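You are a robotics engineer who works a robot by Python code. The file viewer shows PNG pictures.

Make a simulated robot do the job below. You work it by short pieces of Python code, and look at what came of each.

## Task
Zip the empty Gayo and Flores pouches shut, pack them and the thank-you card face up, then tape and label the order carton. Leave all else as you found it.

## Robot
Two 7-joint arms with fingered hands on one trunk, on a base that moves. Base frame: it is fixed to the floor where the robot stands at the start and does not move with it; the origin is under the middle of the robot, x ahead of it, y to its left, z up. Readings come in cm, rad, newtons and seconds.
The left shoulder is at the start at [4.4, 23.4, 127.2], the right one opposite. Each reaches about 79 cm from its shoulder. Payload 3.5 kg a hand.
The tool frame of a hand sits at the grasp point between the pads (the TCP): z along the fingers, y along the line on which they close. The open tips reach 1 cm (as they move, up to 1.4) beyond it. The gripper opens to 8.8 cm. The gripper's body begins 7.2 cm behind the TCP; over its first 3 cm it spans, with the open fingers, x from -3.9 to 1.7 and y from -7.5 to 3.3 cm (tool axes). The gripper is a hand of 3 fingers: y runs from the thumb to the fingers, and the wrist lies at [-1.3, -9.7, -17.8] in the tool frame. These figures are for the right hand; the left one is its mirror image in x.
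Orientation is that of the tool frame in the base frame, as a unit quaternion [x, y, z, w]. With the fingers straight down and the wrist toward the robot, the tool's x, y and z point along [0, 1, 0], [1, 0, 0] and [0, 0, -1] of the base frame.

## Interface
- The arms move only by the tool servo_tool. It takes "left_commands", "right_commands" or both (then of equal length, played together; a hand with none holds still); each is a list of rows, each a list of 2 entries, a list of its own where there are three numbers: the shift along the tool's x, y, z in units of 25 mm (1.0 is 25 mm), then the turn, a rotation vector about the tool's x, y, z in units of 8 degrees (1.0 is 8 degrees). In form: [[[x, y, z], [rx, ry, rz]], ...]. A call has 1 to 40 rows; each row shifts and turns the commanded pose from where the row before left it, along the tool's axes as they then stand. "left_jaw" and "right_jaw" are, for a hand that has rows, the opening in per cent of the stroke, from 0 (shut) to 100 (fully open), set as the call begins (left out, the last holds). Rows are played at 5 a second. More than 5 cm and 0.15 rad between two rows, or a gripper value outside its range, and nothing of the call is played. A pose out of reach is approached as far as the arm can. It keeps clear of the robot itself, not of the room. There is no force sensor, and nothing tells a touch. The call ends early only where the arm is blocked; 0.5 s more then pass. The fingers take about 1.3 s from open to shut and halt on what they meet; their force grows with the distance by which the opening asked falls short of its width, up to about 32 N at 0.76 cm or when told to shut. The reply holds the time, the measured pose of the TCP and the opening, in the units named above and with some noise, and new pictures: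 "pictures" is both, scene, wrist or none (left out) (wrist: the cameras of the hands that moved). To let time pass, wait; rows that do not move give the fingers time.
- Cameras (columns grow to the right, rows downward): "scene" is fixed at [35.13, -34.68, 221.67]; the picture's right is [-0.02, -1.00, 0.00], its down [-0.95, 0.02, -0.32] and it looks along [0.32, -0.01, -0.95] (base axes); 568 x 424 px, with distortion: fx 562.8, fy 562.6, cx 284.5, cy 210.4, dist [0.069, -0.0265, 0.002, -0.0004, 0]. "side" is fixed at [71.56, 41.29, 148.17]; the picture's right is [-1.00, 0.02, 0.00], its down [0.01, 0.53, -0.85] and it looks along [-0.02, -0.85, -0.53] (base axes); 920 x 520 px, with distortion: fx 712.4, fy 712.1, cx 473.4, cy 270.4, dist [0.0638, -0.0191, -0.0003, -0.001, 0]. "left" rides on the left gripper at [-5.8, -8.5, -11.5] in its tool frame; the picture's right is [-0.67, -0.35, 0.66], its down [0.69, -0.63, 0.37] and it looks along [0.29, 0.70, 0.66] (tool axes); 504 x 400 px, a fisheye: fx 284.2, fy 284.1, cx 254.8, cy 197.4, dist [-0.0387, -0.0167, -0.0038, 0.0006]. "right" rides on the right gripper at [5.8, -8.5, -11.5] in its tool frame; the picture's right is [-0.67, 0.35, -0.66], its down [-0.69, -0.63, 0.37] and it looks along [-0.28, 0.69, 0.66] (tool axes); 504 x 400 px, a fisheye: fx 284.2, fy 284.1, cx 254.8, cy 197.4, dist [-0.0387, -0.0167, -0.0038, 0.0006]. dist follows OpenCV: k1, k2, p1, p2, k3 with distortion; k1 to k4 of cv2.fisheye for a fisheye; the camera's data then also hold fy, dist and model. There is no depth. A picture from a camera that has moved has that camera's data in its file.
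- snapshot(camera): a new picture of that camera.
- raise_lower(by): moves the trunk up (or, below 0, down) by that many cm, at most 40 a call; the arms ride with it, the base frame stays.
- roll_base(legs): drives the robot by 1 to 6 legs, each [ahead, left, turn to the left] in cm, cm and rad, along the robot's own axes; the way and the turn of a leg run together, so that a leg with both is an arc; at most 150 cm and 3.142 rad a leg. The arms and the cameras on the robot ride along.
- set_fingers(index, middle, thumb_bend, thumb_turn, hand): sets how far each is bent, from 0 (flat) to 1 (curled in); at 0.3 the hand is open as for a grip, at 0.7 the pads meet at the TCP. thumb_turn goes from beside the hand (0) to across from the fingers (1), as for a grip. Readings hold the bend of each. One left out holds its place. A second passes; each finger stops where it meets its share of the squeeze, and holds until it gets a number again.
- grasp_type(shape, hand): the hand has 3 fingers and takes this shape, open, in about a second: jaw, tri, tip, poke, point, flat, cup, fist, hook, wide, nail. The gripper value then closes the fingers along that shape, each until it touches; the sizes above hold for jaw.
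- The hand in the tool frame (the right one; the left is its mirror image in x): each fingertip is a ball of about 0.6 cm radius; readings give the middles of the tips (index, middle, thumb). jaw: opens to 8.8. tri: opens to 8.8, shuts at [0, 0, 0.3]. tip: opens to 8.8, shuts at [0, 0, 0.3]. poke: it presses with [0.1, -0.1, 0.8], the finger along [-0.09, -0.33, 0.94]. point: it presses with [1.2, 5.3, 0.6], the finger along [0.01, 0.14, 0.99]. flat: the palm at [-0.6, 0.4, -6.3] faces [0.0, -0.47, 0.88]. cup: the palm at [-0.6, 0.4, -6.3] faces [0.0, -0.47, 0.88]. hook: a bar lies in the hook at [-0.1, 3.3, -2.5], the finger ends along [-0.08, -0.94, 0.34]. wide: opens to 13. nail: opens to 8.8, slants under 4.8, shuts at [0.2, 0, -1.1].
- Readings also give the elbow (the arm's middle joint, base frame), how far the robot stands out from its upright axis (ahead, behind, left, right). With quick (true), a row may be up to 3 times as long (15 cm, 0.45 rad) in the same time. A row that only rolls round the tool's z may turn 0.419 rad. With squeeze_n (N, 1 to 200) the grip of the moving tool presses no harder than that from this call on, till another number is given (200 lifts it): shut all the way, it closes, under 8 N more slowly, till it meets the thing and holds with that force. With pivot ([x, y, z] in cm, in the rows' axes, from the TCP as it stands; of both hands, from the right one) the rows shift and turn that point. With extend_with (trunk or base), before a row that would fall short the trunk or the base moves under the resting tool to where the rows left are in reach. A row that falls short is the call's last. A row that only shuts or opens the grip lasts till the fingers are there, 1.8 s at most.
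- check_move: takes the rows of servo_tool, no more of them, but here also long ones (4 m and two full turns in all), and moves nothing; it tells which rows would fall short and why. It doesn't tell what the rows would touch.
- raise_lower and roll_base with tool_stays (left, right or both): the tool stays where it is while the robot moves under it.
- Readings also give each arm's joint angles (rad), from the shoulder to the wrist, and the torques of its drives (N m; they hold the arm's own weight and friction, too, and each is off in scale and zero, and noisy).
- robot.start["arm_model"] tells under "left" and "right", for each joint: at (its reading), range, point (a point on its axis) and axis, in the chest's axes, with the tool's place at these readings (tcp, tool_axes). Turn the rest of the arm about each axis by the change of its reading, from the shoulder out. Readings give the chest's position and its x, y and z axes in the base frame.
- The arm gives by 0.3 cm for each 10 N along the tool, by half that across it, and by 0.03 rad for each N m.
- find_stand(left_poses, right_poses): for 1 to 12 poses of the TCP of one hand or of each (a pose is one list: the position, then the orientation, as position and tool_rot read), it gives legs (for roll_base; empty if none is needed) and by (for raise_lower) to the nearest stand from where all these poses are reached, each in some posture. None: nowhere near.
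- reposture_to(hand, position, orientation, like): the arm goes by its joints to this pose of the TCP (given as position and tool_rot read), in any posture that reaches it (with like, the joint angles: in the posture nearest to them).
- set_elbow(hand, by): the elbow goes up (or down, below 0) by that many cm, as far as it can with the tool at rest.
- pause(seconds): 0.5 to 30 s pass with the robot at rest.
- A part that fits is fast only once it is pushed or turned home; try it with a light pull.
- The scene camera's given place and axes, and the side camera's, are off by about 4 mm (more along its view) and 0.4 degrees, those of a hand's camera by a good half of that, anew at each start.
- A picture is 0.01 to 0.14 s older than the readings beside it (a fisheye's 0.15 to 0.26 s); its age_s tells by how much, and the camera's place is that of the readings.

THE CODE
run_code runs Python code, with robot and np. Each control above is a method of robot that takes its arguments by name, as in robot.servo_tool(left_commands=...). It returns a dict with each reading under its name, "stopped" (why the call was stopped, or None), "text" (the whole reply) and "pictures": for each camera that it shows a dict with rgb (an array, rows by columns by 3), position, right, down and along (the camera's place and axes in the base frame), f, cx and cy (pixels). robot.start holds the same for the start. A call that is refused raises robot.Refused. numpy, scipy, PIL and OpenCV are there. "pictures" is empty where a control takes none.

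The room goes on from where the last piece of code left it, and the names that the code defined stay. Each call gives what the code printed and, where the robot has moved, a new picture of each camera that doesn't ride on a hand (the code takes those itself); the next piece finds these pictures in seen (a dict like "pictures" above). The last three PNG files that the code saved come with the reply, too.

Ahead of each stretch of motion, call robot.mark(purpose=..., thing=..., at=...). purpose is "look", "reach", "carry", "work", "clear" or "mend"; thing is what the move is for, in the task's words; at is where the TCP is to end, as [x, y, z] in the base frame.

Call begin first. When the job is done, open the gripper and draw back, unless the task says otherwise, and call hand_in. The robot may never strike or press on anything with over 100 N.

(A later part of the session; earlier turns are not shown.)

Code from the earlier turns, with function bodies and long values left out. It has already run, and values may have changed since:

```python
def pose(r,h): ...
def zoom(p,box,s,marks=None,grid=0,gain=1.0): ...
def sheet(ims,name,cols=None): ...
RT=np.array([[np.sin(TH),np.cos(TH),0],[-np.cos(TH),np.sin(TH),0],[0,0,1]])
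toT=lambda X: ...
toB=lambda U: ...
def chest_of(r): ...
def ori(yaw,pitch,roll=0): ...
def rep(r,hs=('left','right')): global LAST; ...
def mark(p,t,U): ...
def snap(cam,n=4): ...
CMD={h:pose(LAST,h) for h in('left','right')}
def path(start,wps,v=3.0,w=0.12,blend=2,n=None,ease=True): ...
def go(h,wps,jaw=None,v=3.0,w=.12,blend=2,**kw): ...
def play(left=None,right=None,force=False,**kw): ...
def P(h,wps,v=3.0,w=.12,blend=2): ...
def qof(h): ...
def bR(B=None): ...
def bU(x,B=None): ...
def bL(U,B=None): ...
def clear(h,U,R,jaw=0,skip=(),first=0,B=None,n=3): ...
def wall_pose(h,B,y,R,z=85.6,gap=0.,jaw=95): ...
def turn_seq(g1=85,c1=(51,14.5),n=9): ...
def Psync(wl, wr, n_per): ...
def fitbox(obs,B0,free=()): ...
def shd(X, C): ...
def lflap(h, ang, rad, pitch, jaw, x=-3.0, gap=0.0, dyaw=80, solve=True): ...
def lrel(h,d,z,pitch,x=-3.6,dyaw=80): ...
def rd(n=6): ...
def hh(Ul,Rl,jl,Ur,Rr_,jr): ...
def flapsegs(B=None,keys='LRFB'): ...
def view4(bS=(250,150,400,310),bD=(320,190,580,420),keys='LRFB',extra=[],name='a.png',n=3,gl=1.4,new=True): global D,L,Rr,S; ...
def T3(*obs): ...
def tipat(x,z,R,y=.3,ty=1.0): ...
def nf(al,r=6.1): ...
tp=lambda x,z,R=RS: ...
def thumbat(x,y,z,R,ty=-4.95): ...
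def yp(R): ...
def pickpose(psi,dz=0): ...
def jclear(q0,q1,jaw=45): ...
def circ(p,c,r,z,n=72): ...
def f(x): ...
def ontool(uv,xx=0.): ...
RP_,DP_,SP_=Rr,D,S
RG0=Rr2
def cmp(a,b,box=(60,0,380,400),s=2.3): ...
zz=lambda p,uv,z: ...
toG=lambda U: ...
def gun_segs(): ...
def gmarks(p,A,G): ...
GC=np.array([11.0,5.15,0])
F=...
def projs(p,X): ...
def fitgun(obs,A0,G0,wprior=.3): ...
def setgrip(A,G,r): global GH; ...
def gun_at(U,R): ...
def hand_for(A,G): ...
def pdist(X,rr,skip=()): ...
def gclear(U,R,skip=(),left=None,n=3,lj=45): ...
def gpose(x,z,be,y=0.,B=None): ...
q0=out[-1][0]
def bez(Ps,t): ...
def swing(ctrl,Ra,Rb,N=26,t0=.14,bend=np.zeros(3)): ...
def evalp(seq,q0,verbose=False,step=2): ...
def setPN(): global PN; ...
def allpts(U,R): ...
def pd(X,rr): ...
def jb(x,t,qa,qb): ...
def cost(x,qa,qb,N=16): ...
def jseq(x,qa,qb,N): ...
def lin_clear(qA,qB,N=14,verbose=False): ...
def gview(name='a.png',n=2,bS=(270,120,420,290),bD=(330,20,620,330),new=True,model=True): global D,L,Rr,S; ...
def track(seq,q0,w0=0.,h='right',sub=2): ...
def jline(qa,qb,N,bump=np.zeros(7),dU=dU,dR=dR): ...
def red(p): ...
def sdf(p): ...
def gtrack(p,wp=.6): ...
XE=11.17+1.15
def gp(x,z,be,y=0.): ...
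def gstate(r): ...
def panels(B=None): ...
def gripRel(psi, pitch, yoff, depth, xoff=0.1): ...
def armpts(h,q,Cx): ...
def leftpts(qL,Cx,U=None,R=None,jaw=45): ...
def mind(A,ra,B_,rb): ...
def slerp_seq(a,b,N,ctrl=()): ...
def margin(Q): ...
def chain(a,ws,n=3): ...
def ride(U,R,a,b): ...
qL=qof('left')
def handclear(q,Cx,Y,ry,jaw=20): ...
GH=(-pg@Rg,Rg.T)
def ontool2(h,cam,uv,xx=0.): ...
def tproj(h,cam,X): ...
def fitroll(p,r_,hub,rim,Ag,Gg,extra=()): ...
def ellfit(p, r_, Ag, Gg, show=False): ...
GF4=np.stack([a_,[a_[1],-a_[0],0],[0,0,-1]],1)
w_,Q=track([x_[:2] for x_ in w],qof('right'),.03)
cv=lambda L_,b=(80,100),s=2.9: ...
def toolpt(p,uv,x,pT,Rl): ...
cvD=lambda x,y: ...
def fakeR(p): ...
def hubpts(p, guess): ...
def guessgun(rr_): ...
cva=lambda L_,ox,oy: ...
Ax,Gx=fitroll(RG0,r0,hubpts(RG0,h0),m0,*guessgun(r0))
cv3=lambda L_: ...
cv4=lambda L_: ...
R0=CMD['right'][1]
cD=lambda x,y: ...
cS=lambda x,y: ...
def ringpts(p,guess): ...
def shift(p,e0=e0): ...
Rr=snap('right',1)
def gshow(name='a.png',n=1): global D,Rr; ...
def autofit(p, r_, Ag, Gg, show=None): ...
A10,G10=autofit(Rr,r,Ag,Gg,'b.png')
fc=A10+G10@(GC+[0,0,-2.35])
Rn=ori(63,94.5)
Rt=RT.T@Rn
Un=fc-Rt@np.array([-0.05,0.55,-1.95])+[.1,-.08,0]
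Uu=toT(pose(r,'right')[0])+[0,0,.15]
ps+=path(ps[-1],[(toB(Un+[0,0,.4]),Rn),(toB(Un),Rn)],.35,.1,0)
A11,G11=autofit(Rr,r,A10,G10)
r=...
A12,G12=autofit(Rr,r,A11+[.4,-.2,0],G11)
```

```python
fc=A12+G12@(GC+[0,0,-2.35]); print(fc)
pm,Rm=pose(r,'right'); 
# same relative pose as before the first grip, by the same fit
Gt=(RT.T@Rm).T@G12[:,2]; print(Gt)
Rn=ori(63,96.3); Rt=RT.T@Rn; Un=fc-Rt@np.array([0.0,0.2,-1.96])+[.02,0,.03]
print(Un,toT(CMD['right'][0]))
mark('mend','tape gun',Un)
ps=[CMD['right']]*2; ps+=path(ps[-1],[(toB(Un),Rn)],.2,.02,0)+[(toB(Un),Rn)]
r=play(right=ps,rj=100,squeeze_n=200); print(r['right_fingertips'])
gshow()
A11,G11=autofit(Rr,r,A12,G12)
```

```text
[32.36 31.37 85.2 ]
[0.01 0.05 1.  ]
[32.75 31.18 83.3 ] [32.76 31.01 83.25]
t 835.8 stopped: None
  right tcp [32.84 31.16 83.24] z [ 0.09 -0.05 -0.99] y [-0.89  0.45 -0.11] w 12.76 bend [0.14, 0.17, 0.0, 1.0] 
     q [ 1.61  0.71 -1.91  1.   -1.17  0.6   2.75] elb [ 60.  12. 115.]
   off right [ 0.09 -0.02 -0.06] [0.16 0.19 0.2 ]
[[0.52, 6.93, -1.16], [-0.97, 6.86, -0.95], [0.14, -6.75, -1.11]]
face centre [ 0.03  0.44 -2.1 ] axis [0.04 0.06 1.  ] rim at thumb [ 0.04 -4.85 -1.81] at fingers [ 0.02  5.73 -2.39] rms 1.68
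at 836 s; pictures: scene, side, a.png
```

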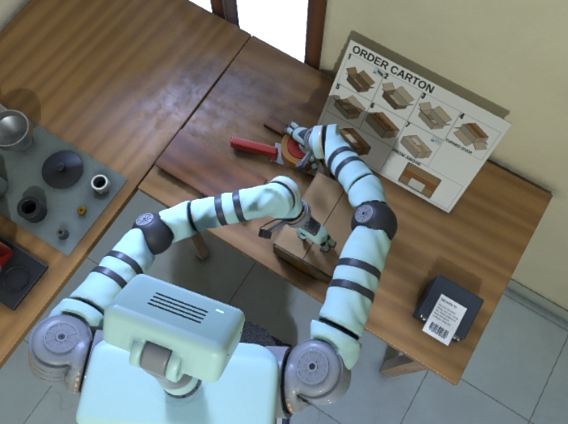

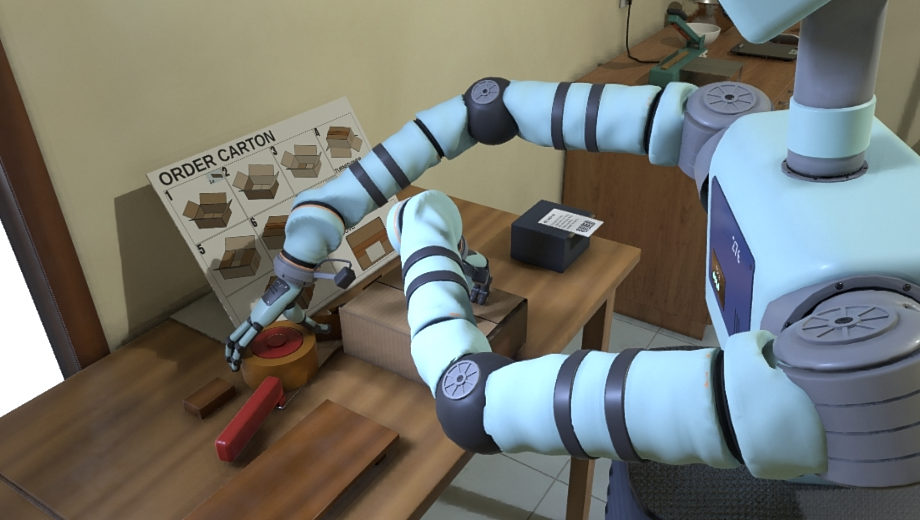

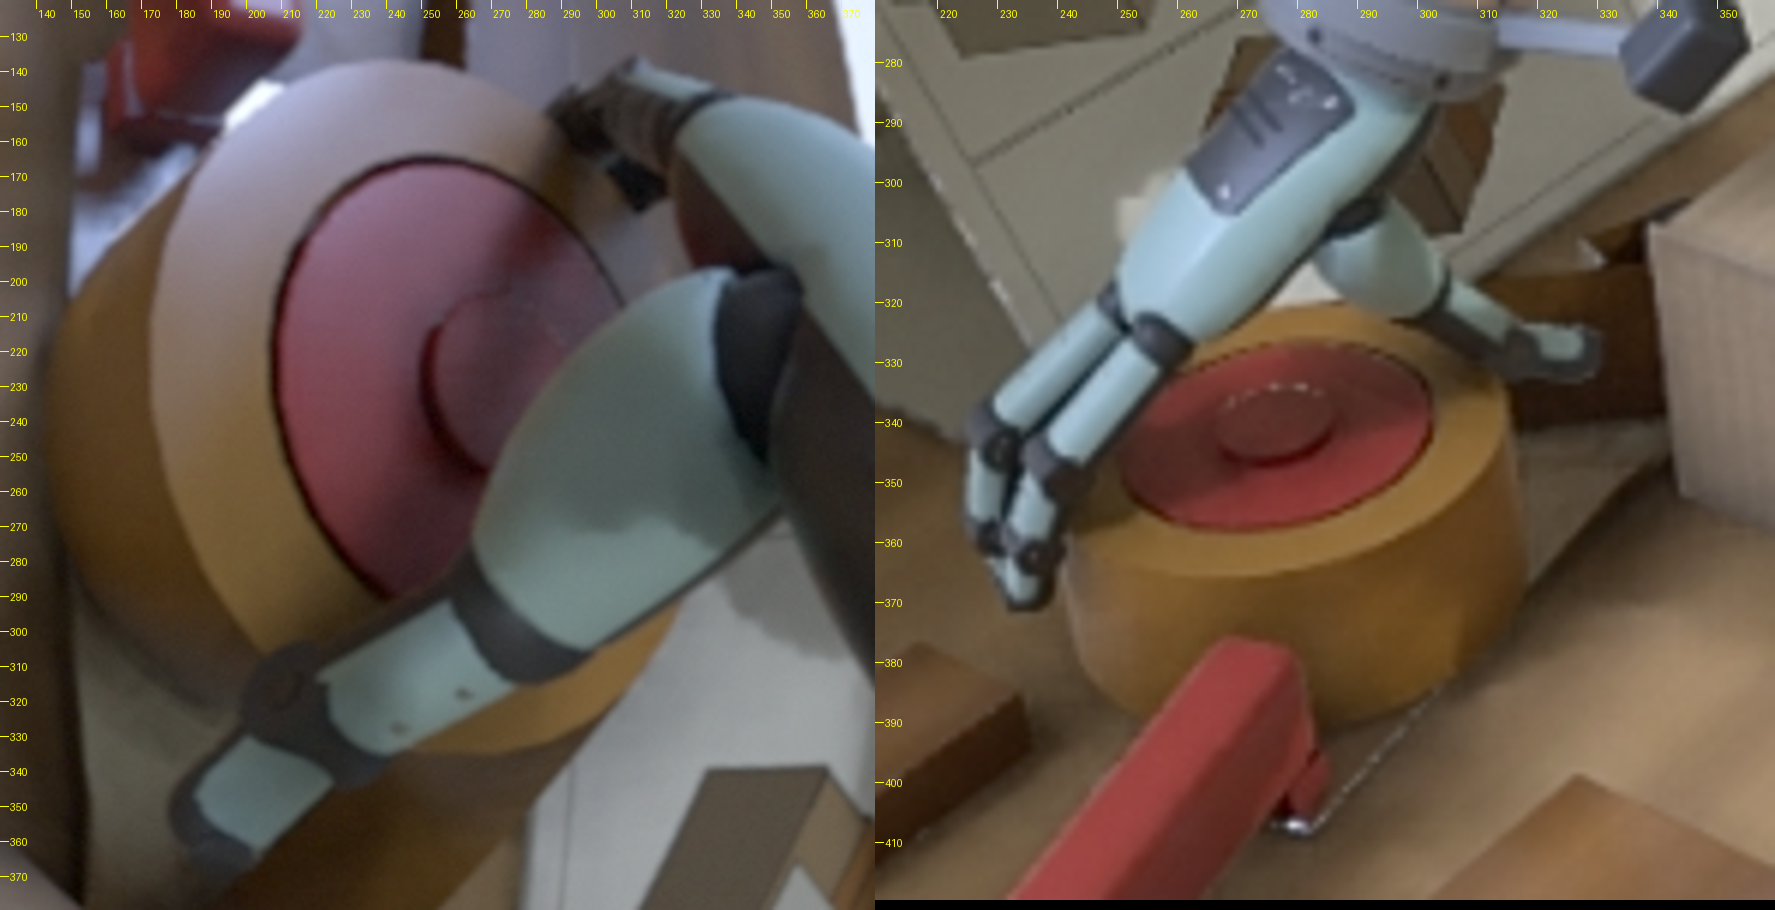

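```python
r=robot.pause(seconds=.5); rep(r,('right',)); print(r['right_fingertips'])
Rr=snap('right',2)
A11,G11=autofit(Rr,r,A11,G11)
eP=ringpts(RP_,projs(RP_,(lambda A,G:A+F['hub'][::4]@G.T)(*autofit(RP_,fakeR(RP_),*guessgun(fakeR(RP_))))))
eP=np.array([u for u in eP if not(u[1]>262-.75*(u[0]-245) and u[0]>215)])
print(shift(Rr,eP))
sheet([zoom(x,(130,120,380,380),3.5,grid=10,gain=1.4,marks=eP) for x in (RP_,Rr)],'b.png',2)
```

```text
t 839.0 stopped: None
  right tcp [32.83 31.19 83.22] z [ 0.09 -0.05 -0.99] y [-0.89  0.45 -0.11] w 12.71 bend [0.14, 0.17, 0.0, 1.0] 
     q [ 1.61  0.71 -1.91  1.   -1.17  0.6   2.75] elb [ 60.  12. 115.]
[[0.52, 6.93, -1.16], [-0.97, 6.86, -0.95], [-0.08, -6.76, -1.12]]
face centre [ 0.02  0.58 -1.95] axis [0.03 0.07 1.  ] rim at thumb [ 0.04 -4.7  -1.57] at fingers [ 0.01  5.87 -2.33] rms 1.4
face centre [-0.12  0.41 -1.96] axis [0.03 0.1  0.99] rim at thumb [-0.1  -4.87 -1.44] at fingers [-0.13  5.68 -2.47] rms 0.57
[-0.42 -3.42 -0.81]
at 839 s; pictures: scene, side, b.png
```

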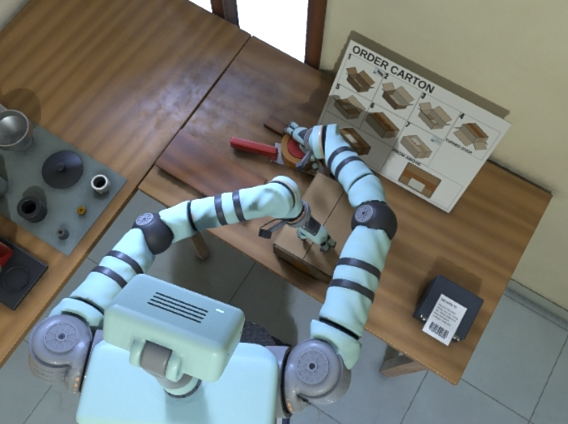

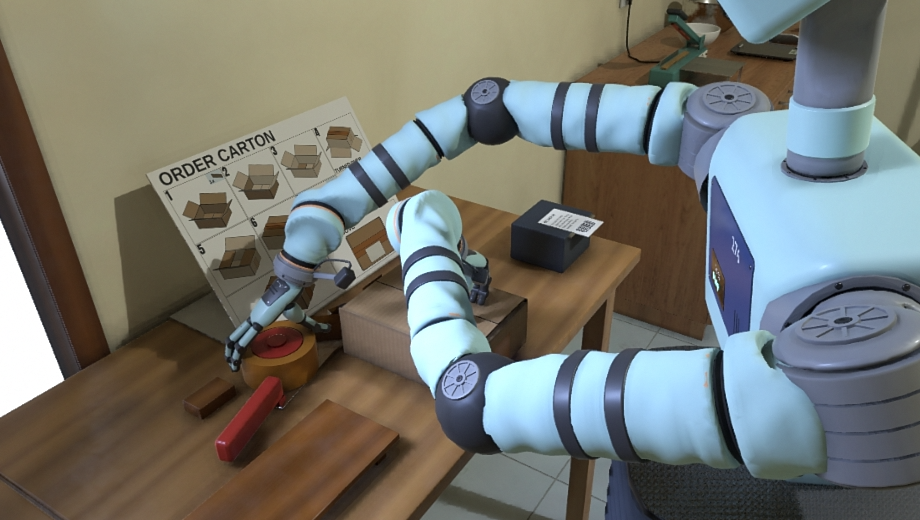

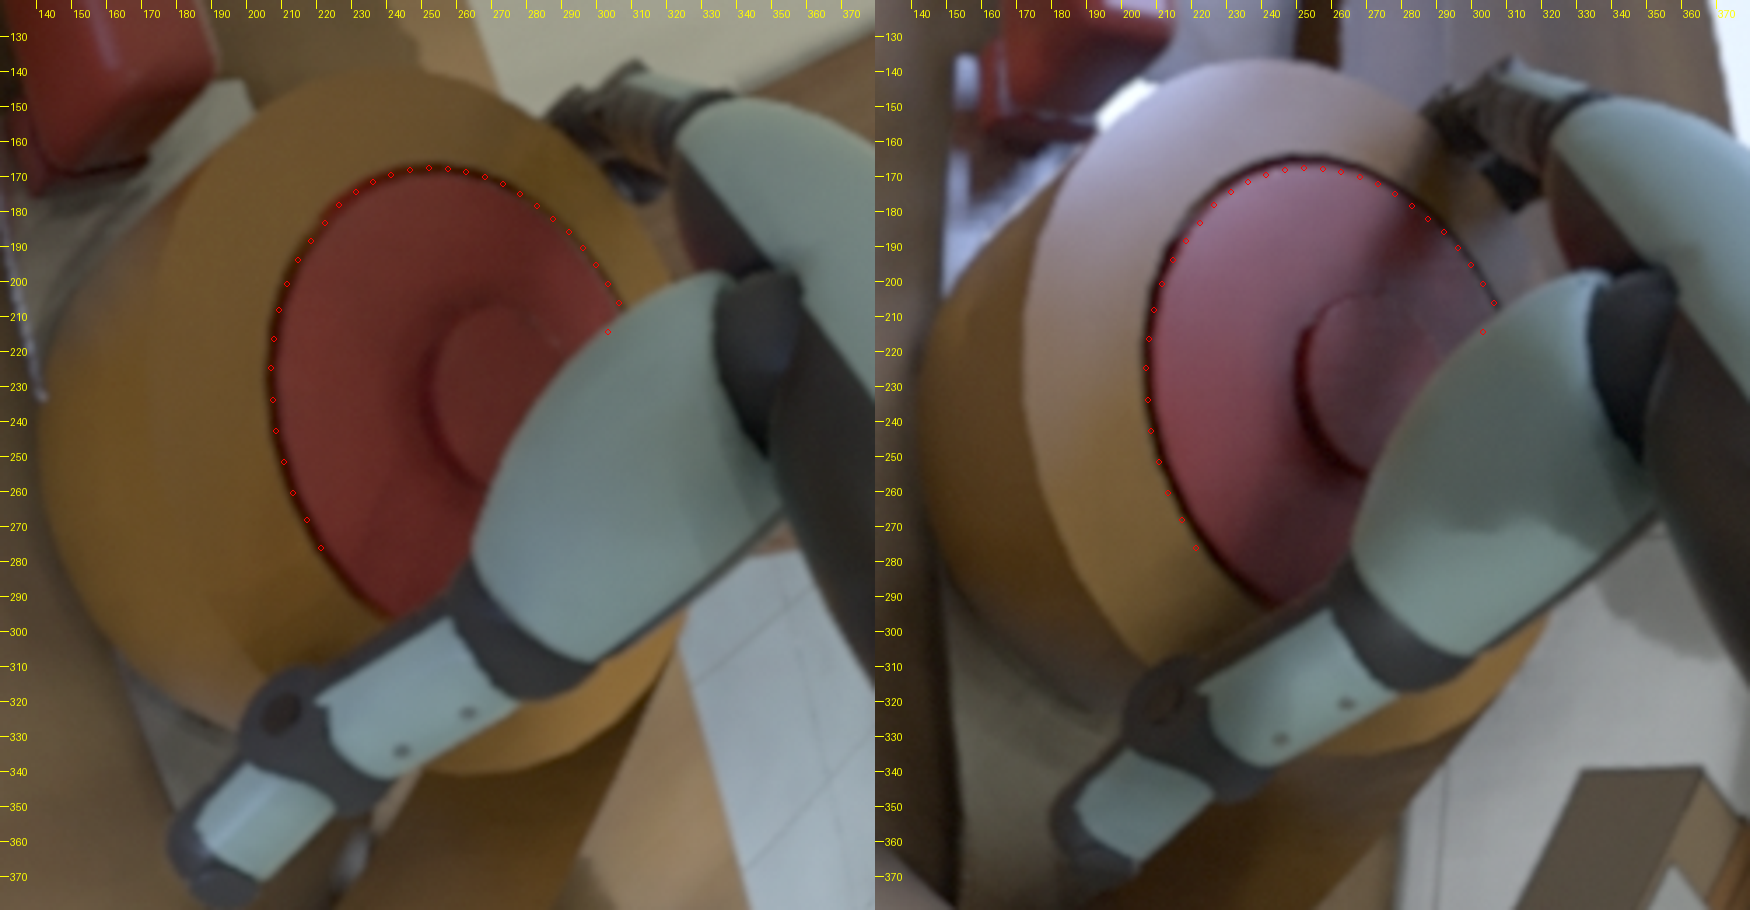

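```python
Rt=RT.T@Rn; U2=toT(CMD['right'][0])+Rt@np.array([.1,.22,0]); U2[2]=toT(CMD['right'][0])[2]+.04
mark('mend','tape gun',U2)
r=play(right=[CMD['right']]*2+[(toB(U2),Rn)]*3,rj=100); print(r['right_fingertips'])
Rr=snap('right',2); print(shift(Rr,eP))
sheet([zoom(x,(130,120,380,380),3.5,grid=10,gain=1.4,marks=eP) for x in (RP_,Rr)],'b.png',2)
```

```text
t 840.8 stopped: None
  right tcp [32.48 31.16 83.45] z [ 0.09 -0.05 -0.99] y [-0.89  0.45 -0.11] w 12.69 bend [0.14, 0.17, 0.0, 1.0] 
     q [ 1.61  0.7  -1.91  0.99 -1.17  0.61  2.75] elb [ 59.  12. 116.]
   off right [-0.03 -0.02  0.11] [0.16 0.19 0.14]
[[0.6, 6.87, -1.21], [-0.97, 6.86, -0.95], [0.09, -6.86, -1.12]]
[-1.93  0.06 -0.35]
at 841 s; pictures: scene, side, b.png
```

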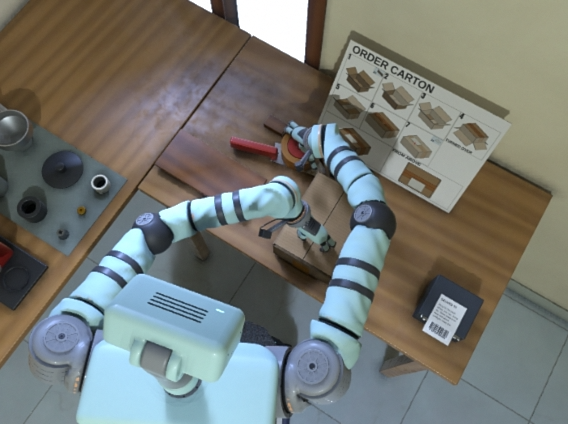

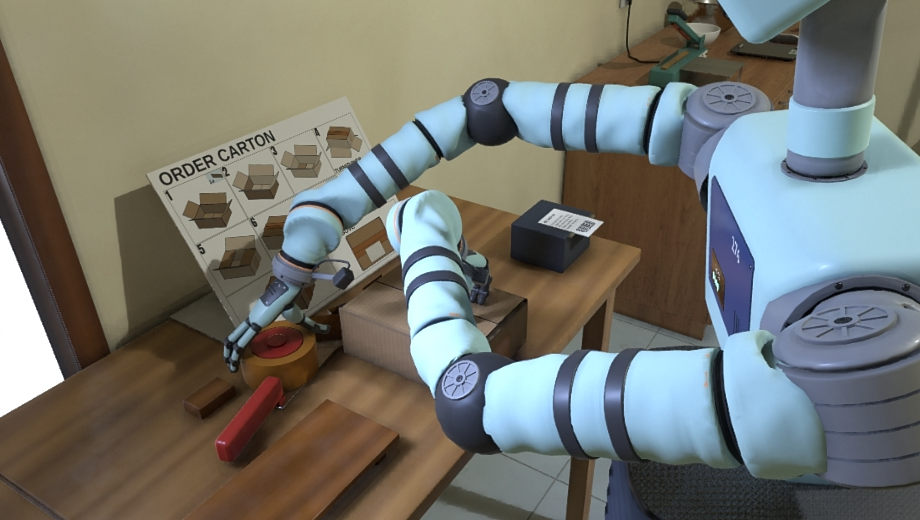

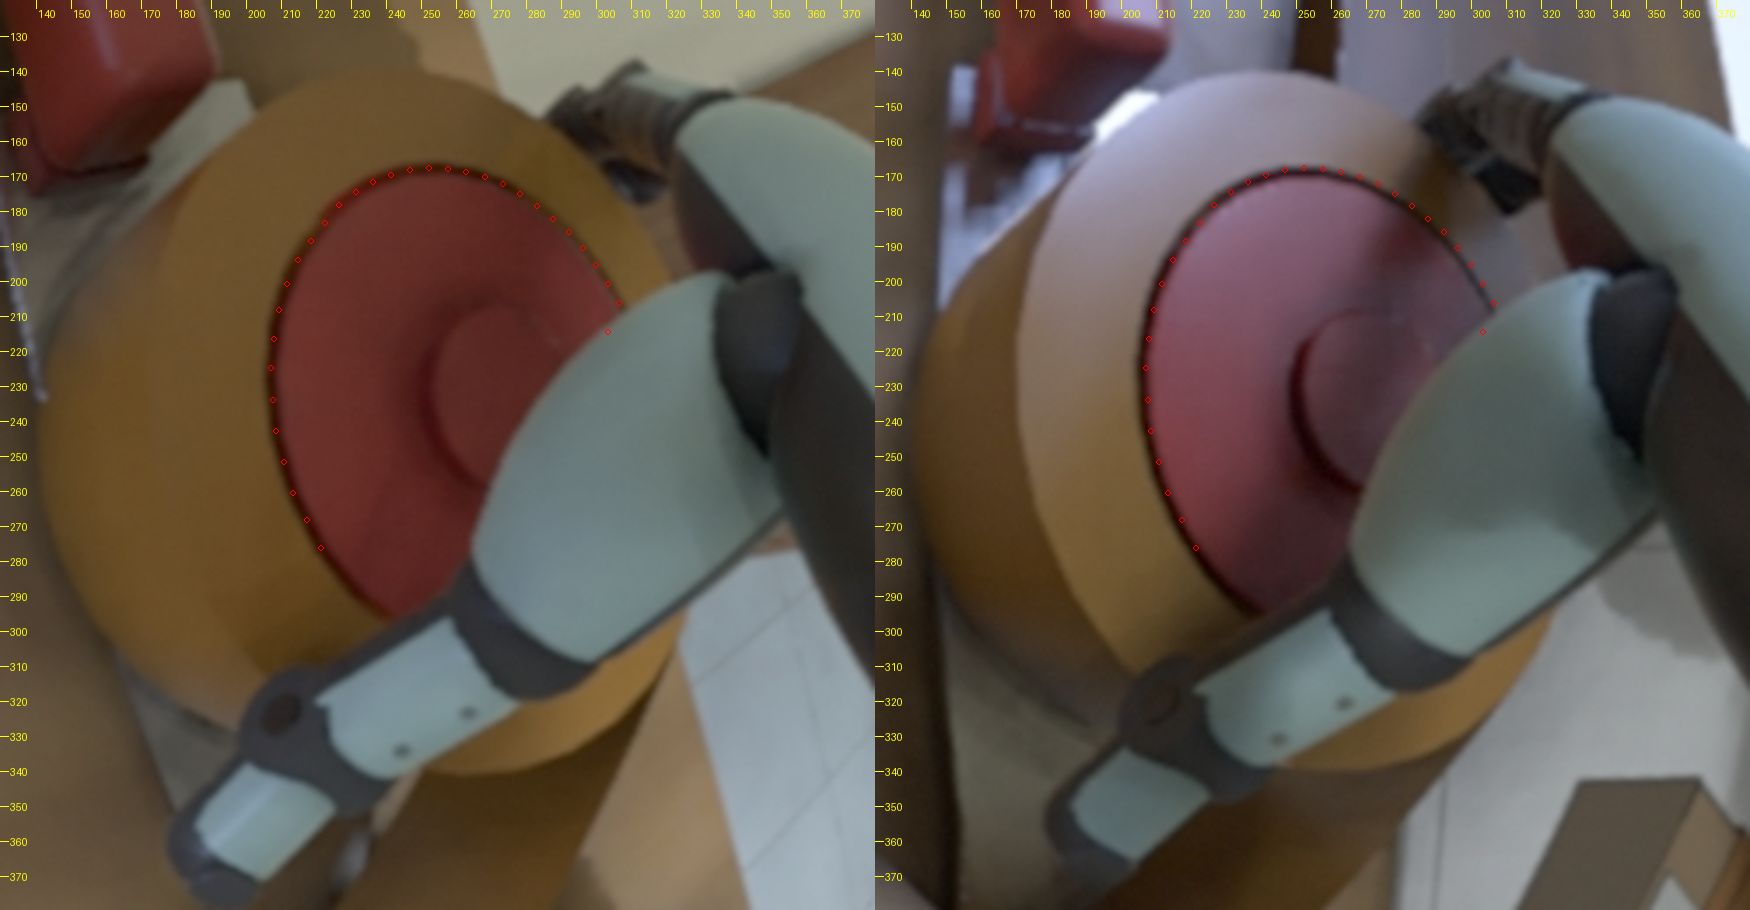

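```python
U2=toT(CMD['right'][0])+[0,0,-.12]
r=play(right=[(toB(U2),Rn)]*2,quiet=True)
r=play(right=[CMD['right']],rj=0,squeeze_n=200); print(r['right_fingertips'])
for k in range(2):
    r=robot.pause(seconds=.6); print(r['time_s'],r['right_fingertips'],r['right_bend'],(pose(r,'right')[0]-CMD['right'][0])@RT)
LAST=r
gshow()
A12,G12=autofit(Rr,r,A11+[.3,-.2,0],G11)
eG=ringpts(RG0,projs(RG0,Ax+F['hub'][::4]@Gx.T)); eG=np.array([u for u in eG if not(u[1]>262-.75*(u[0]-245) and u[0]>215)]); print(shift(Rr,eG))
```

```text
t 845.0 stopped: None
  right tcp [32.37 31.35 83.37] z [ 0.09 -0.05 -0.99] y [-0.89  0.45 -0.11] w 11.92 bend [0.17, 0.22, 0.0, 1.0] 
     q [ 1.61  0.69 -1.91  0.98 -1.17  0.61  2.75] elb [ 59.  12. 115.]
   off right [-0.13  0.16  0.15] [0.06 0.18 0.04]
[[0.53, 6.74, -0.87], [-0.98, 6.32, -0.37], [0.13, -6.44, -0.71]]
845.7 [[0.46, 6.15, -0.68], [-1.02, 6.16, -0.37], [0.17, -5.76, -0.35]] [0.23, 0.23, 0.0, 1.0] [-0.01  0.08  0.12]
846.4 [[0.46, 6.15, -0.68], [-0.96, 6.14, -0.32], [0.11, -5.58, -0.35]] [0.23, 0.23, 0.0, 1.0] [0.   0.11 0.1 ]
face centre [ 0.02  0.12 -1.95] axis [0.04 0.07 1.  ] rim at thumb [ 0.03 -5.17 -1.61] at fingers [-0.    5.41 -2.29] rms 1.75
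[ 1.21 -4.54 -0.07]
at 847 s; pictures: scene, side, a.png
```

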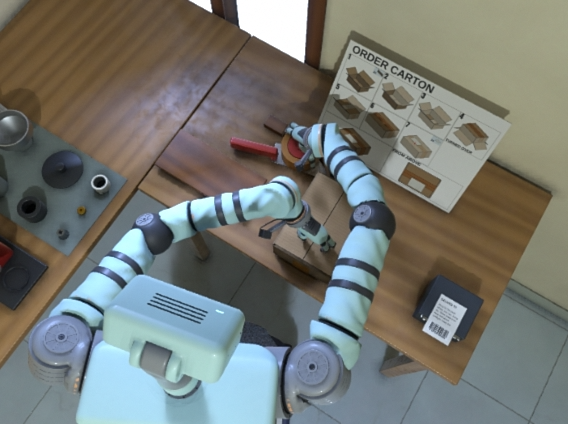

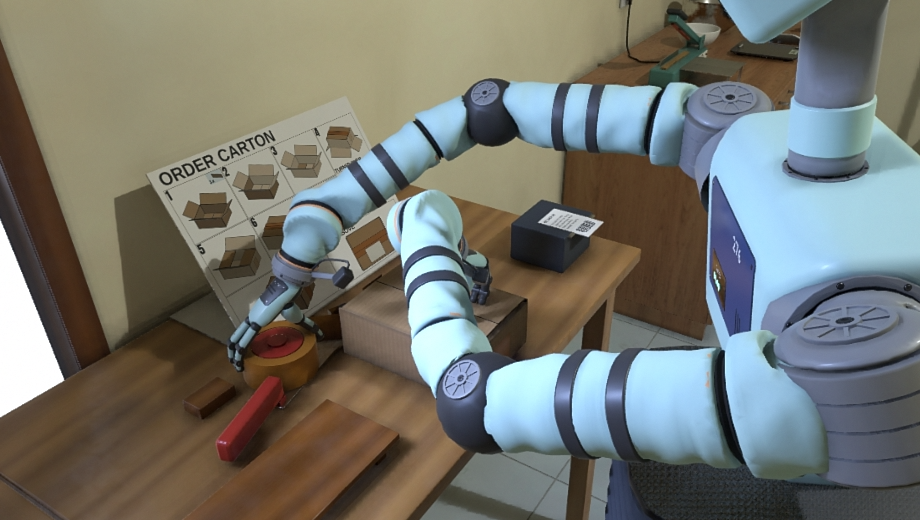

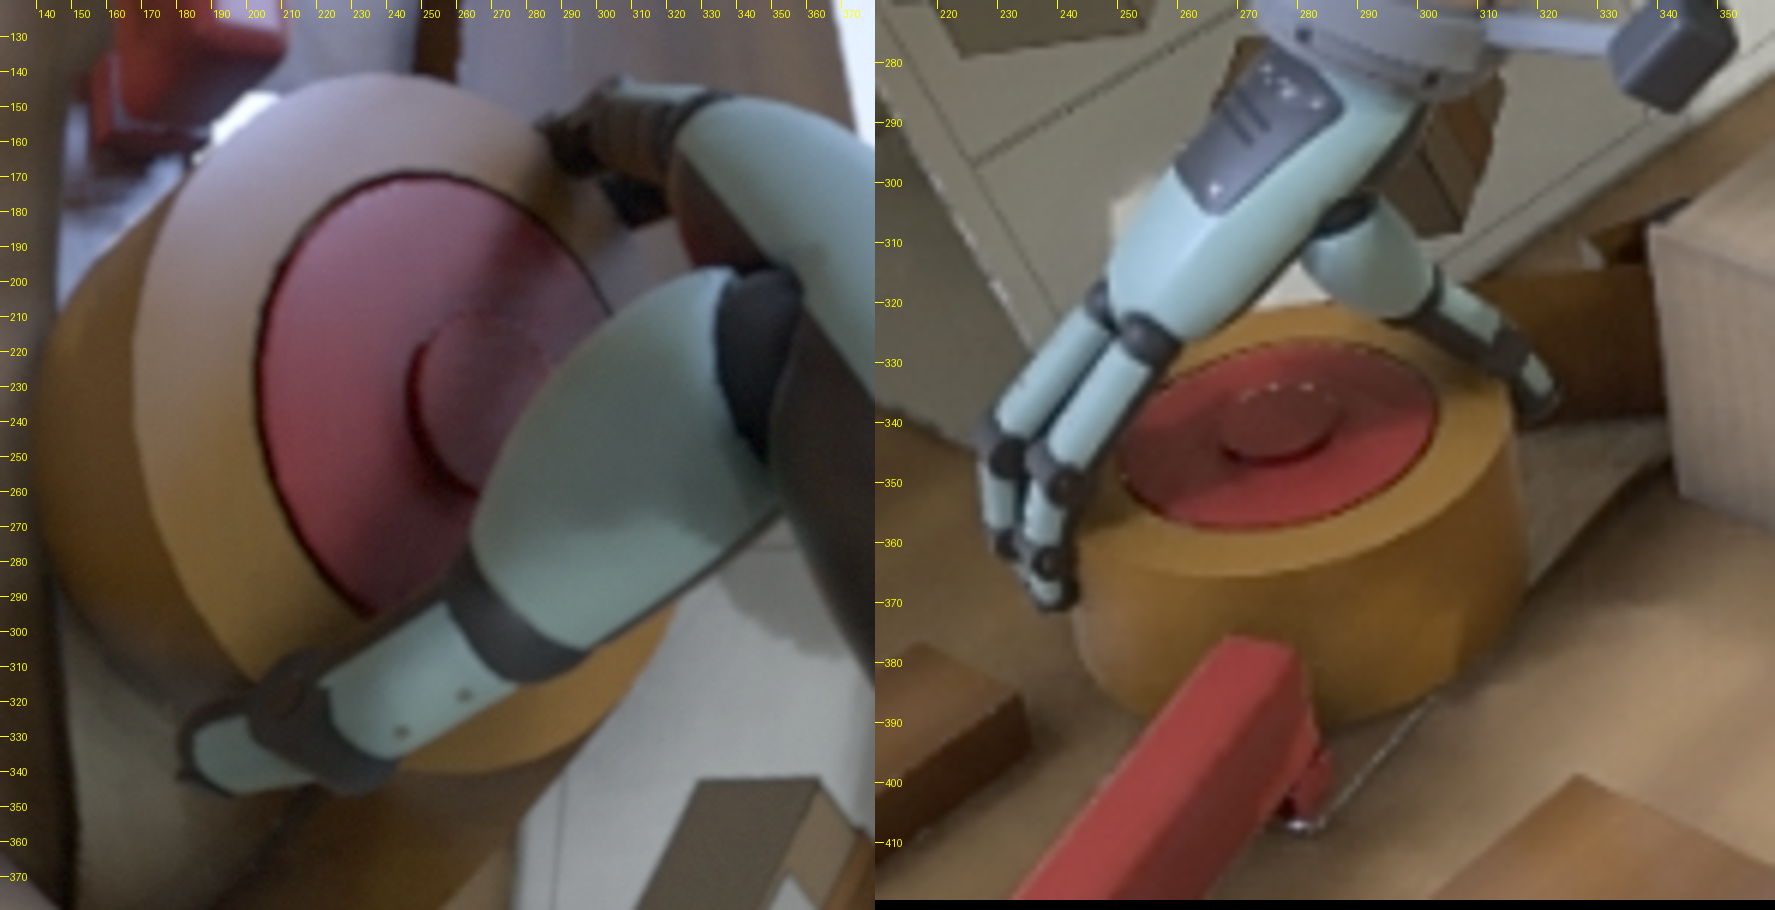

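```python
RK0=Rr; eK=ringpts(RK0,eG+[1.2,-4.5])
U0=toT(CMD['right'][0]); R0=CMD['right'][1]
mark('carry','tape gun',U0+[0,.4,3.4])
r=go('right',[(U0+[0,.1,.8],R0),(U0+[0,.4,3.4],R0)],v=.7); print(r['right_fingertips'])
Rr=snap('right',1); D=snap('side',1); S=snap('scene',1); r2=robot.pause(seconds=.8); Rb=snap('right',1)
RK1,DK1,SK1,rK1=Rr,D,S,r
print(shift(Rr,eK),shift(Rb,eK),r2['time_s'],r2['right_fingertips'])
sheet([zoom(Rb,(130,120,380,380),3.5,grid=10,gain=1.4),zoom(D,(200,250,400,460),4.3,grid=10,gain=1.3),zoom(Rr,(0,0,504,400),1.8,gain=1.4),zoom(S,(220,110,360,200),6,grid=10,gain=1.3)],'c.png',2)
```

```text
t 848.8 stopped: None
  right tcp [32.62 31.52 86.71] z [ 0.1  -0.05 -0.99] y [-0.89  0.45 -0.11] w 11.15 bend [0.24, 0.24, 0.0, 1.0] 
     q [ 1.68  0.74 -1.92  1.03 -1.17  0.66  2.75] elb [ 60.  12. 118.]
   off right [ 0.11 -0.07  0.09] [ 0.06 -0.05  0.14]
[[0.5, 6.01, -0.61], [-1.03, 5.97, -0.21], [0.11, -5.58, -0.35]]
[-2.53  0.5  -0.37] [-3.69  0.38 -0.45] 850.0 [[0.52, 5.89, -0.64], [-1.04, 5.92, -0.22], [0.08, -5.75, -0.31]]
at 850 s; pictures: scene, side, c.png
```

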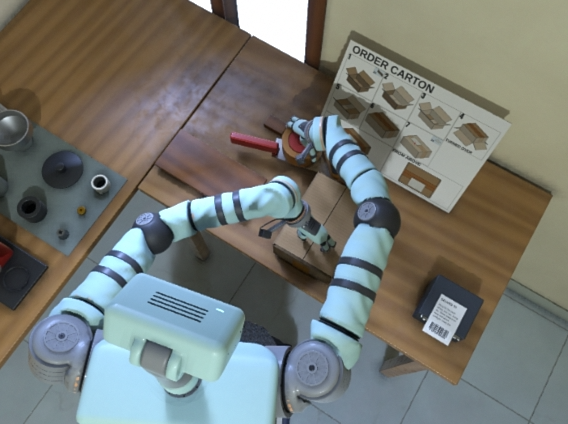

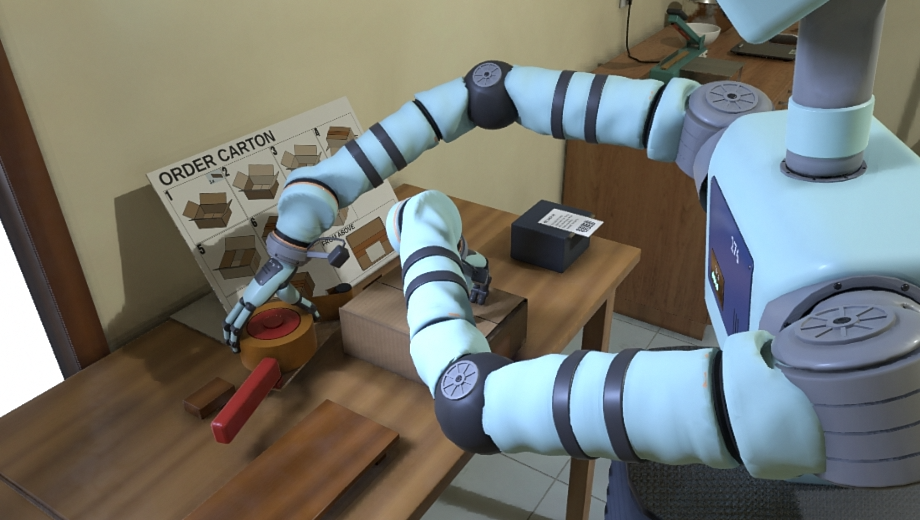

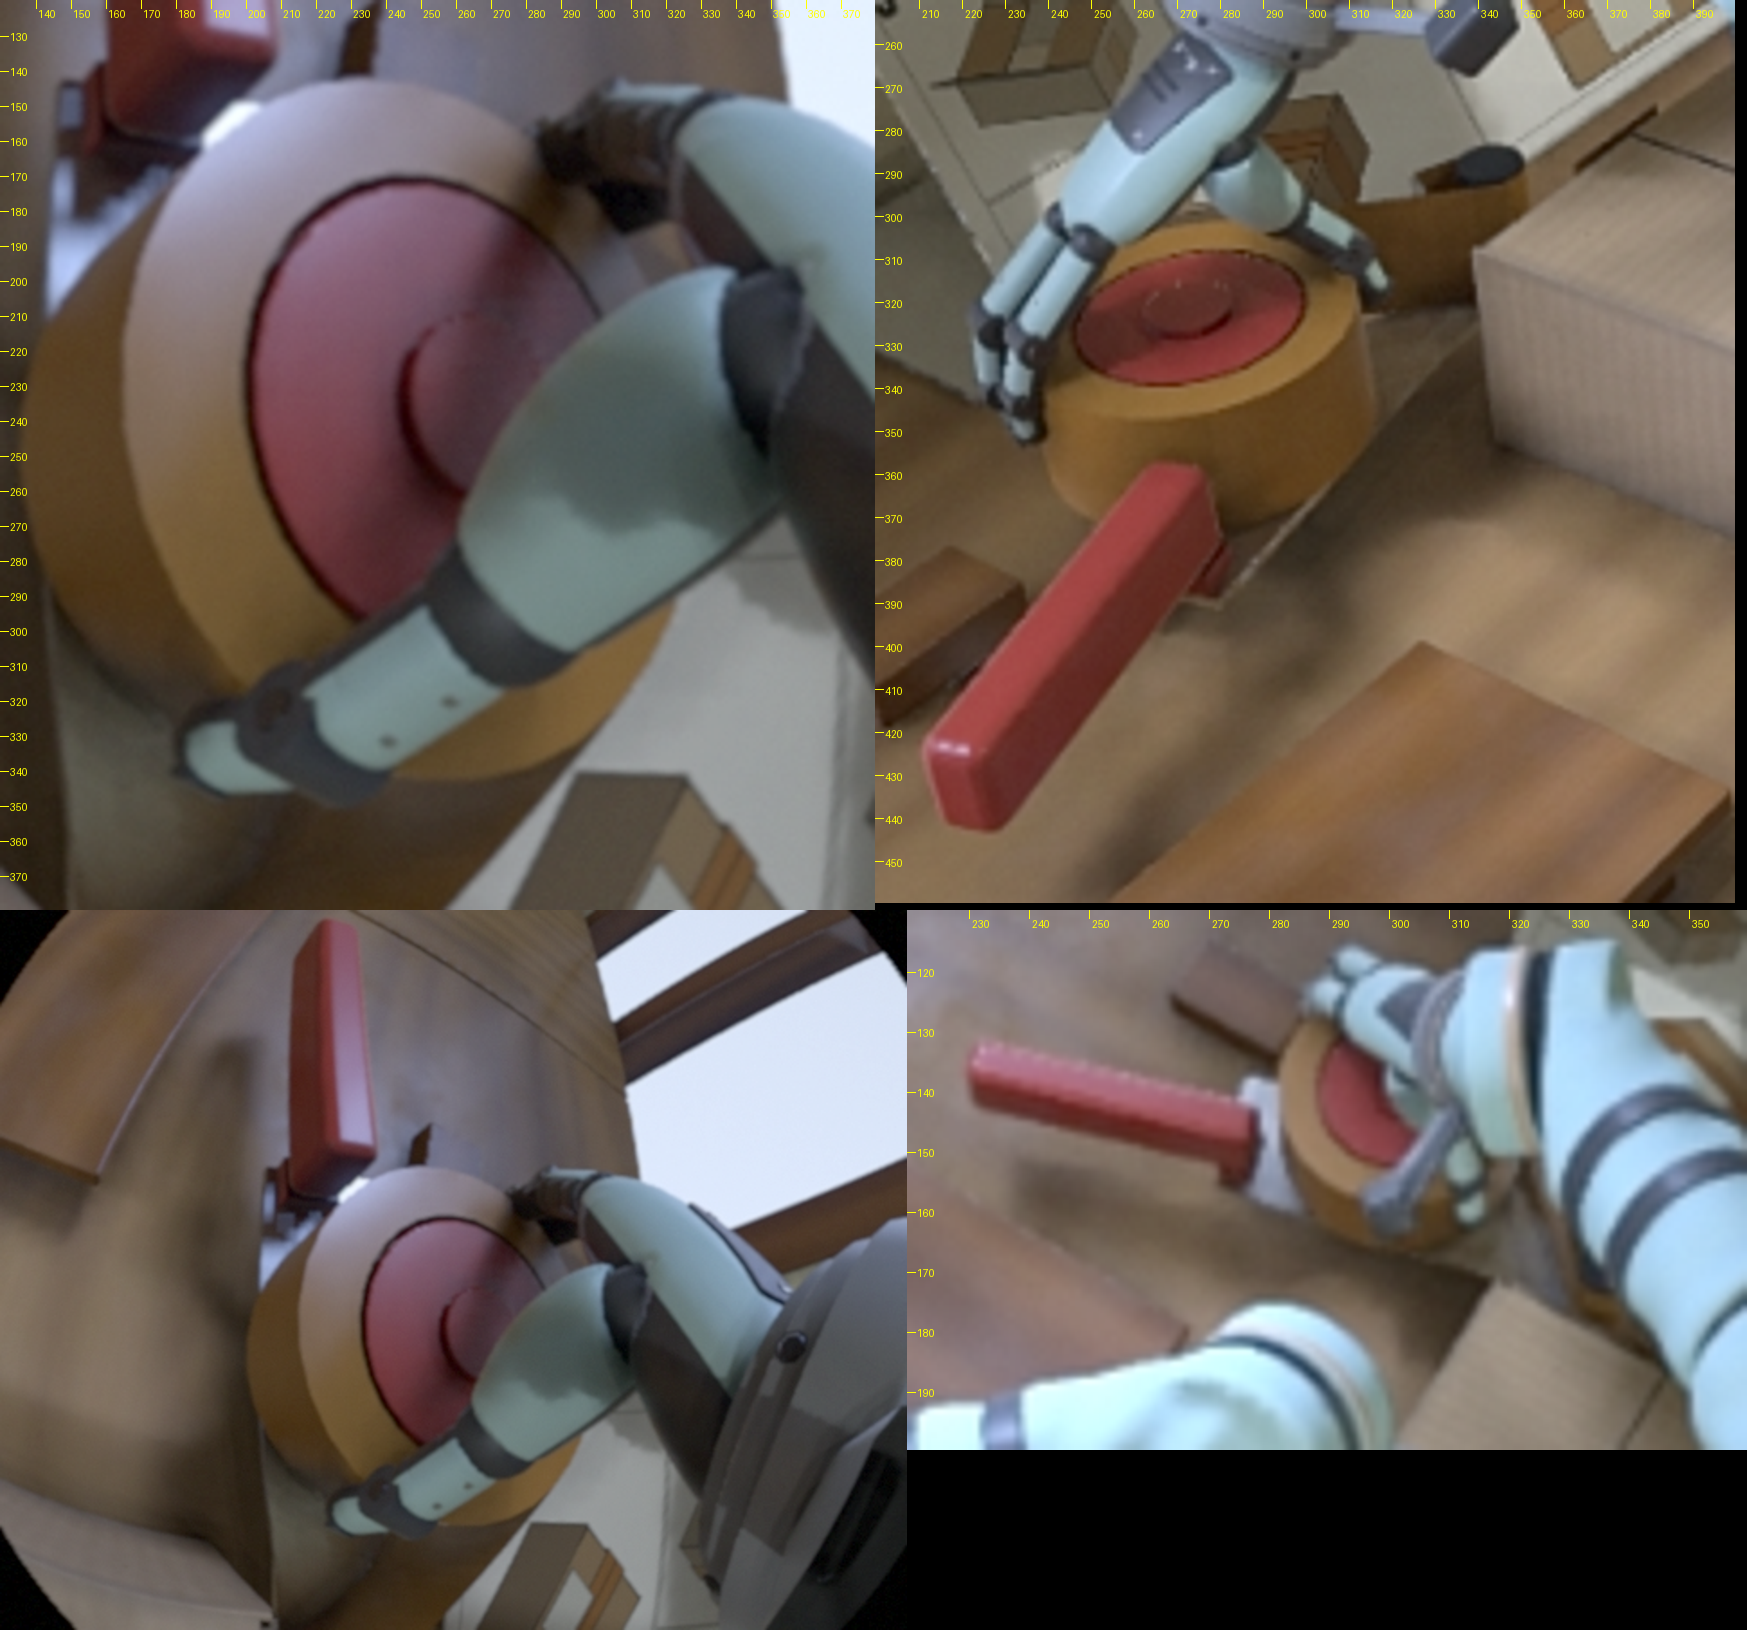

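```python
r=rK1; LAST=r2
print('RK0');autofit(RK0,fakeR(RK0),A12,G12)
print('RK1');Ah,Gh=autofit(RK1,r,A12+[0,.4,3.3],G12)
print('Rb');autofit(Rb,r2,Ah,Gh)
ex=[(DK1,cD(1490,166),'rt',3),(DK1,cD(1217,606),'pc1',2),(DK1,cD(955,746),'hend',2),(SK1,cS(1220,1185),'pc1',2),(SK1,cS(1248,1078),'pc2',2),(SK1,cS(975,1062),'hend',2)]
hub=list(ringpts(RK1,eK+[-2.5,.5]))[::2]
ob=[(RK1,u,'hub',.7) for u in hub]+ex+[(DK1,u,'hub',1.) for u in hubpts(DK1,[cD(*x) for x in [(1077,328),(1110,370),(1172,385),(1252,365),(1304,312),(1282,267),(1217,251),(1142,267)]])]
A9,G9,res,x=fitgun(ob,Ah,GF4,.15); print(A9,G9,res); GHold=GH; setgrip(A9,G9,r); print(GH, 'face centre',GH[0]+GH[1]@(GC+[0,0,-2.35]))
print('previous',GHold)
C=chest_of(LAST); ORg=np.zeros(3); ROFF=np.zeros(3)
hov=(toT(CMD['right'][0]),CMD['right'][1])
seq=slerp_seq(hov,gpose(XE+1.2,91.5,93),18,([33,30,101],))
q0=qof(LAST,'right') if 'qof' in globals() else None
wst,Q=track(seq,q0); print(wst,margin(Q),Q[-1])
qL=np.array(LAST['left_joint angles'])
for (U,R),q in zip(seq,Q[1:]):
    A,G=gun_at(U,R); print(bL(A).round(1),gclear(U,R,n=4),mind(*armpts('right',q,C),*leftpts(qL,C)))
```

```text
RK0
face centre [-0.1   0.16 -1.81] axis [0.05 0.07 1.  ] rim at thumb [-0.08 -5.12 -1.41] at fingers [-0.12  5.45 -2.21] rms 1.54
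RK1
face centre [-0.07  0.1  -1.77] axis [0.04 0.06 1.  ] rim at thumb [-0.06 -5.19 -1.44] at fingers [-0.09  5.39 -2.1 ] rms 1.34
Rb
face centre [-0.04  0.04 -1.84] axis [0.02 0.06 1.  ] rim at thumb [-0.04 -5.25 -1.53] at fingers [-0.05  5.33 -2.15] rms 0.95
[43.93 28.87 86.34] [[-0.98 -0.18  0.05]
 [-0.18  0.98 -0.02]
 [-0.04 -0.03 -1.  ]] [-0.1 -0.7 -0.9 -1.2 -1.  -2.  -1.7 -1.2 -0.6  0.   0.6  0.7  1.2  1.1  0.9  0.4 -0.1  1.6  0.4 -1.4  0.9  2.3 -1.9 -1.3 -0.4  1.5  0.4  4.7 -0.2 -0.3  3.   2.4  1.7 -0.1 -1.7  3.2  3.1]
(array([ -2.75, -11.18,   1.62]), array([[ 0.61, -0.79, -0.  ],
       [ 0.79,  0.61,  0.06],
       [-0.05, -0.04,  1.  ]])) face centre [-0.15  0.53 -1.41]
previous (array([ -2.51, -11.88,   1.87]), array([[ 0.61, -0.79,  0.  ],
       [ 0.79,  0.61,  0.07],
       [-0.05, -0.04,  1.  ]]))
Traceback (most recent call last):
  File "code320", line 13, in <module>
    q0=qof(LAST,'right') if 'qof' in globals() else None
       ~~~^^^^^^^^^^^^^^
TypeError: qof() takes 1 positional argument but 2 were given
at 850 s; pictures: none, as the robot has not moved
```

```python
q0=np.array(LAST['right_joint angles'])
seq=slerp_seq(hov,gpose(XE+1.2,91.5,93),18,([33,30,101],))
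wst,Q=track(seq,q0); print(wst,margin(Q),Q[-1])
qL=np.array(LAST['left_joint angles'])
for (U,R),q in zip(seq,Q[1:]):
    A,G=gun_at(U,R); print(bL(A).round(1),gclear(U,R,n=4),mind(*armpts('right',q,C),*leftpts(qL,C)))
```

```text
9.257475737016138e-06 [1.29 1.14 0.65 1.   1.69 1.86 0.25] [ 0.56  0.85 -0.23  1.14 -0.3   1.01  1.6 ]
[13.2  4.5 86.8] {'wR': (0.9, 2), 'fB': (1.0, 0), 'fR': (1.1, 0), 'wB': (1.8, 47)} (7.7, (10, 28))
[12.9  4.5 87.3] {'wR': (0.6, 2), 'fR': (0.7, 1), 'fB': (0.8, 1), 'wB': (1.8, 47)} (8.6, (11, 28))
[12.7  4.5 87.8] {'wR': (0.4, 2), 'fR': (0.5, 1), 'fB': (0.5, 1), 'wB': (1.9, 47)} (9.6, (11, 28))
[12.5  4.4 88.2] {'wR': (0.2, 2), 'fB': (0.2, 1), 'fR': (0.3, 1), 'wB': (1.9, 47)} (10.5, (12, 28))
[12.3  4.4 88.5] {'wR': (-0.0, 2), 'fB': (0.1, 1), 'fR': (0.2, 2), 'wB': (1.8, 2)} (11.2, (12, 28))
[12.2  4.3 88.8] {'wR': (-0.2, 2), 'fR': (-0.1, 2), 'fB': (0.1, 2), 'wB': (1.7, 2)} (12.0, (12, 27))
[12.1  4.2 89.1] {'wR': (-0.3, 2), 'fR': (-0.3, 2), 'fB': (-0.2, 2), 'wB': (1.6, 2)} (12.5, (12, 27))
[12.   4.1 89.4] {'wR': (-0.3, 2), 'fR': (-0.3, 2), 'fB': (-0.3, 2), 'wB': (1.6, 2)} (12.9, (11, 26))
[12.   4.  89.6] {'fB': (-0.3, 2), 'wR': (-0.2, 2), 'fR': (-0.2, 2), 'wB': (1.6, 2)} (13.0, (11, 22))
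[12.   3.8 89.8] {'fB': (-0.2, 2), 'wR': (0.1, 2), 'fR': (0.1, 2), 'wB': (1.8, 2)} (13.1, (11, 22))
[12.   3.6 90. ] {'fB': (0.1, 2), 'wR': (0.4, 2), 'fR': (0.4, 2), 'wB': (2.0, 2)} (13.2, (11, 22))
[12.1  3.3 90.2] {'fB': (0.4, 2), 'wR': (0.7, 2), 'fR': (0.7, 2), 'wB': (2.3, 2)} (13.4, (11, 22))
[12.2  2.9 90.4] {'fB': (0.8, 2), 'wR': (1.1, 2), 'fR': (1.1, 2), 'fF': (2.4, 0)} (13.7, (11, 22))
[12.4  2.5 90.6] {'fB': (1.1, 2), 'wR': (1.4, 2), 'fR': (1.4, 2), 'fF': (2.4, 0)} (14.1, (11, 22))
[12.6  2.  90.8] {'fB': (1.6, 2), 'wR': (1.9, 2), 'fR': (1.9, 2), 'fF': (2.4, 0)} (14.5, (11, 22))
[12.9  1.4 91.1] {'fB': (2.0, 2), 'wR': (2.3, 2), 'fR': (2.3, 2), 'fF': (2.5, 0)} (14.8, (10, 21))
[13.2  0.8 91.3] {'fB': (2.5, 2), 'fF': (2.7, 1), 'wR': (2.8, 2), 'fR': (2.8, 2)} (15.0, (10, 21))
[13.5  0.  91.5] {'fF': (3.0, 0), 'fB': (3.0, 2), 'wR': (3.3, 2), 'fR': (3.3, 0)} (15.1, (10, 21))
at 850 s; pictures: none, as the robot has not moved
```

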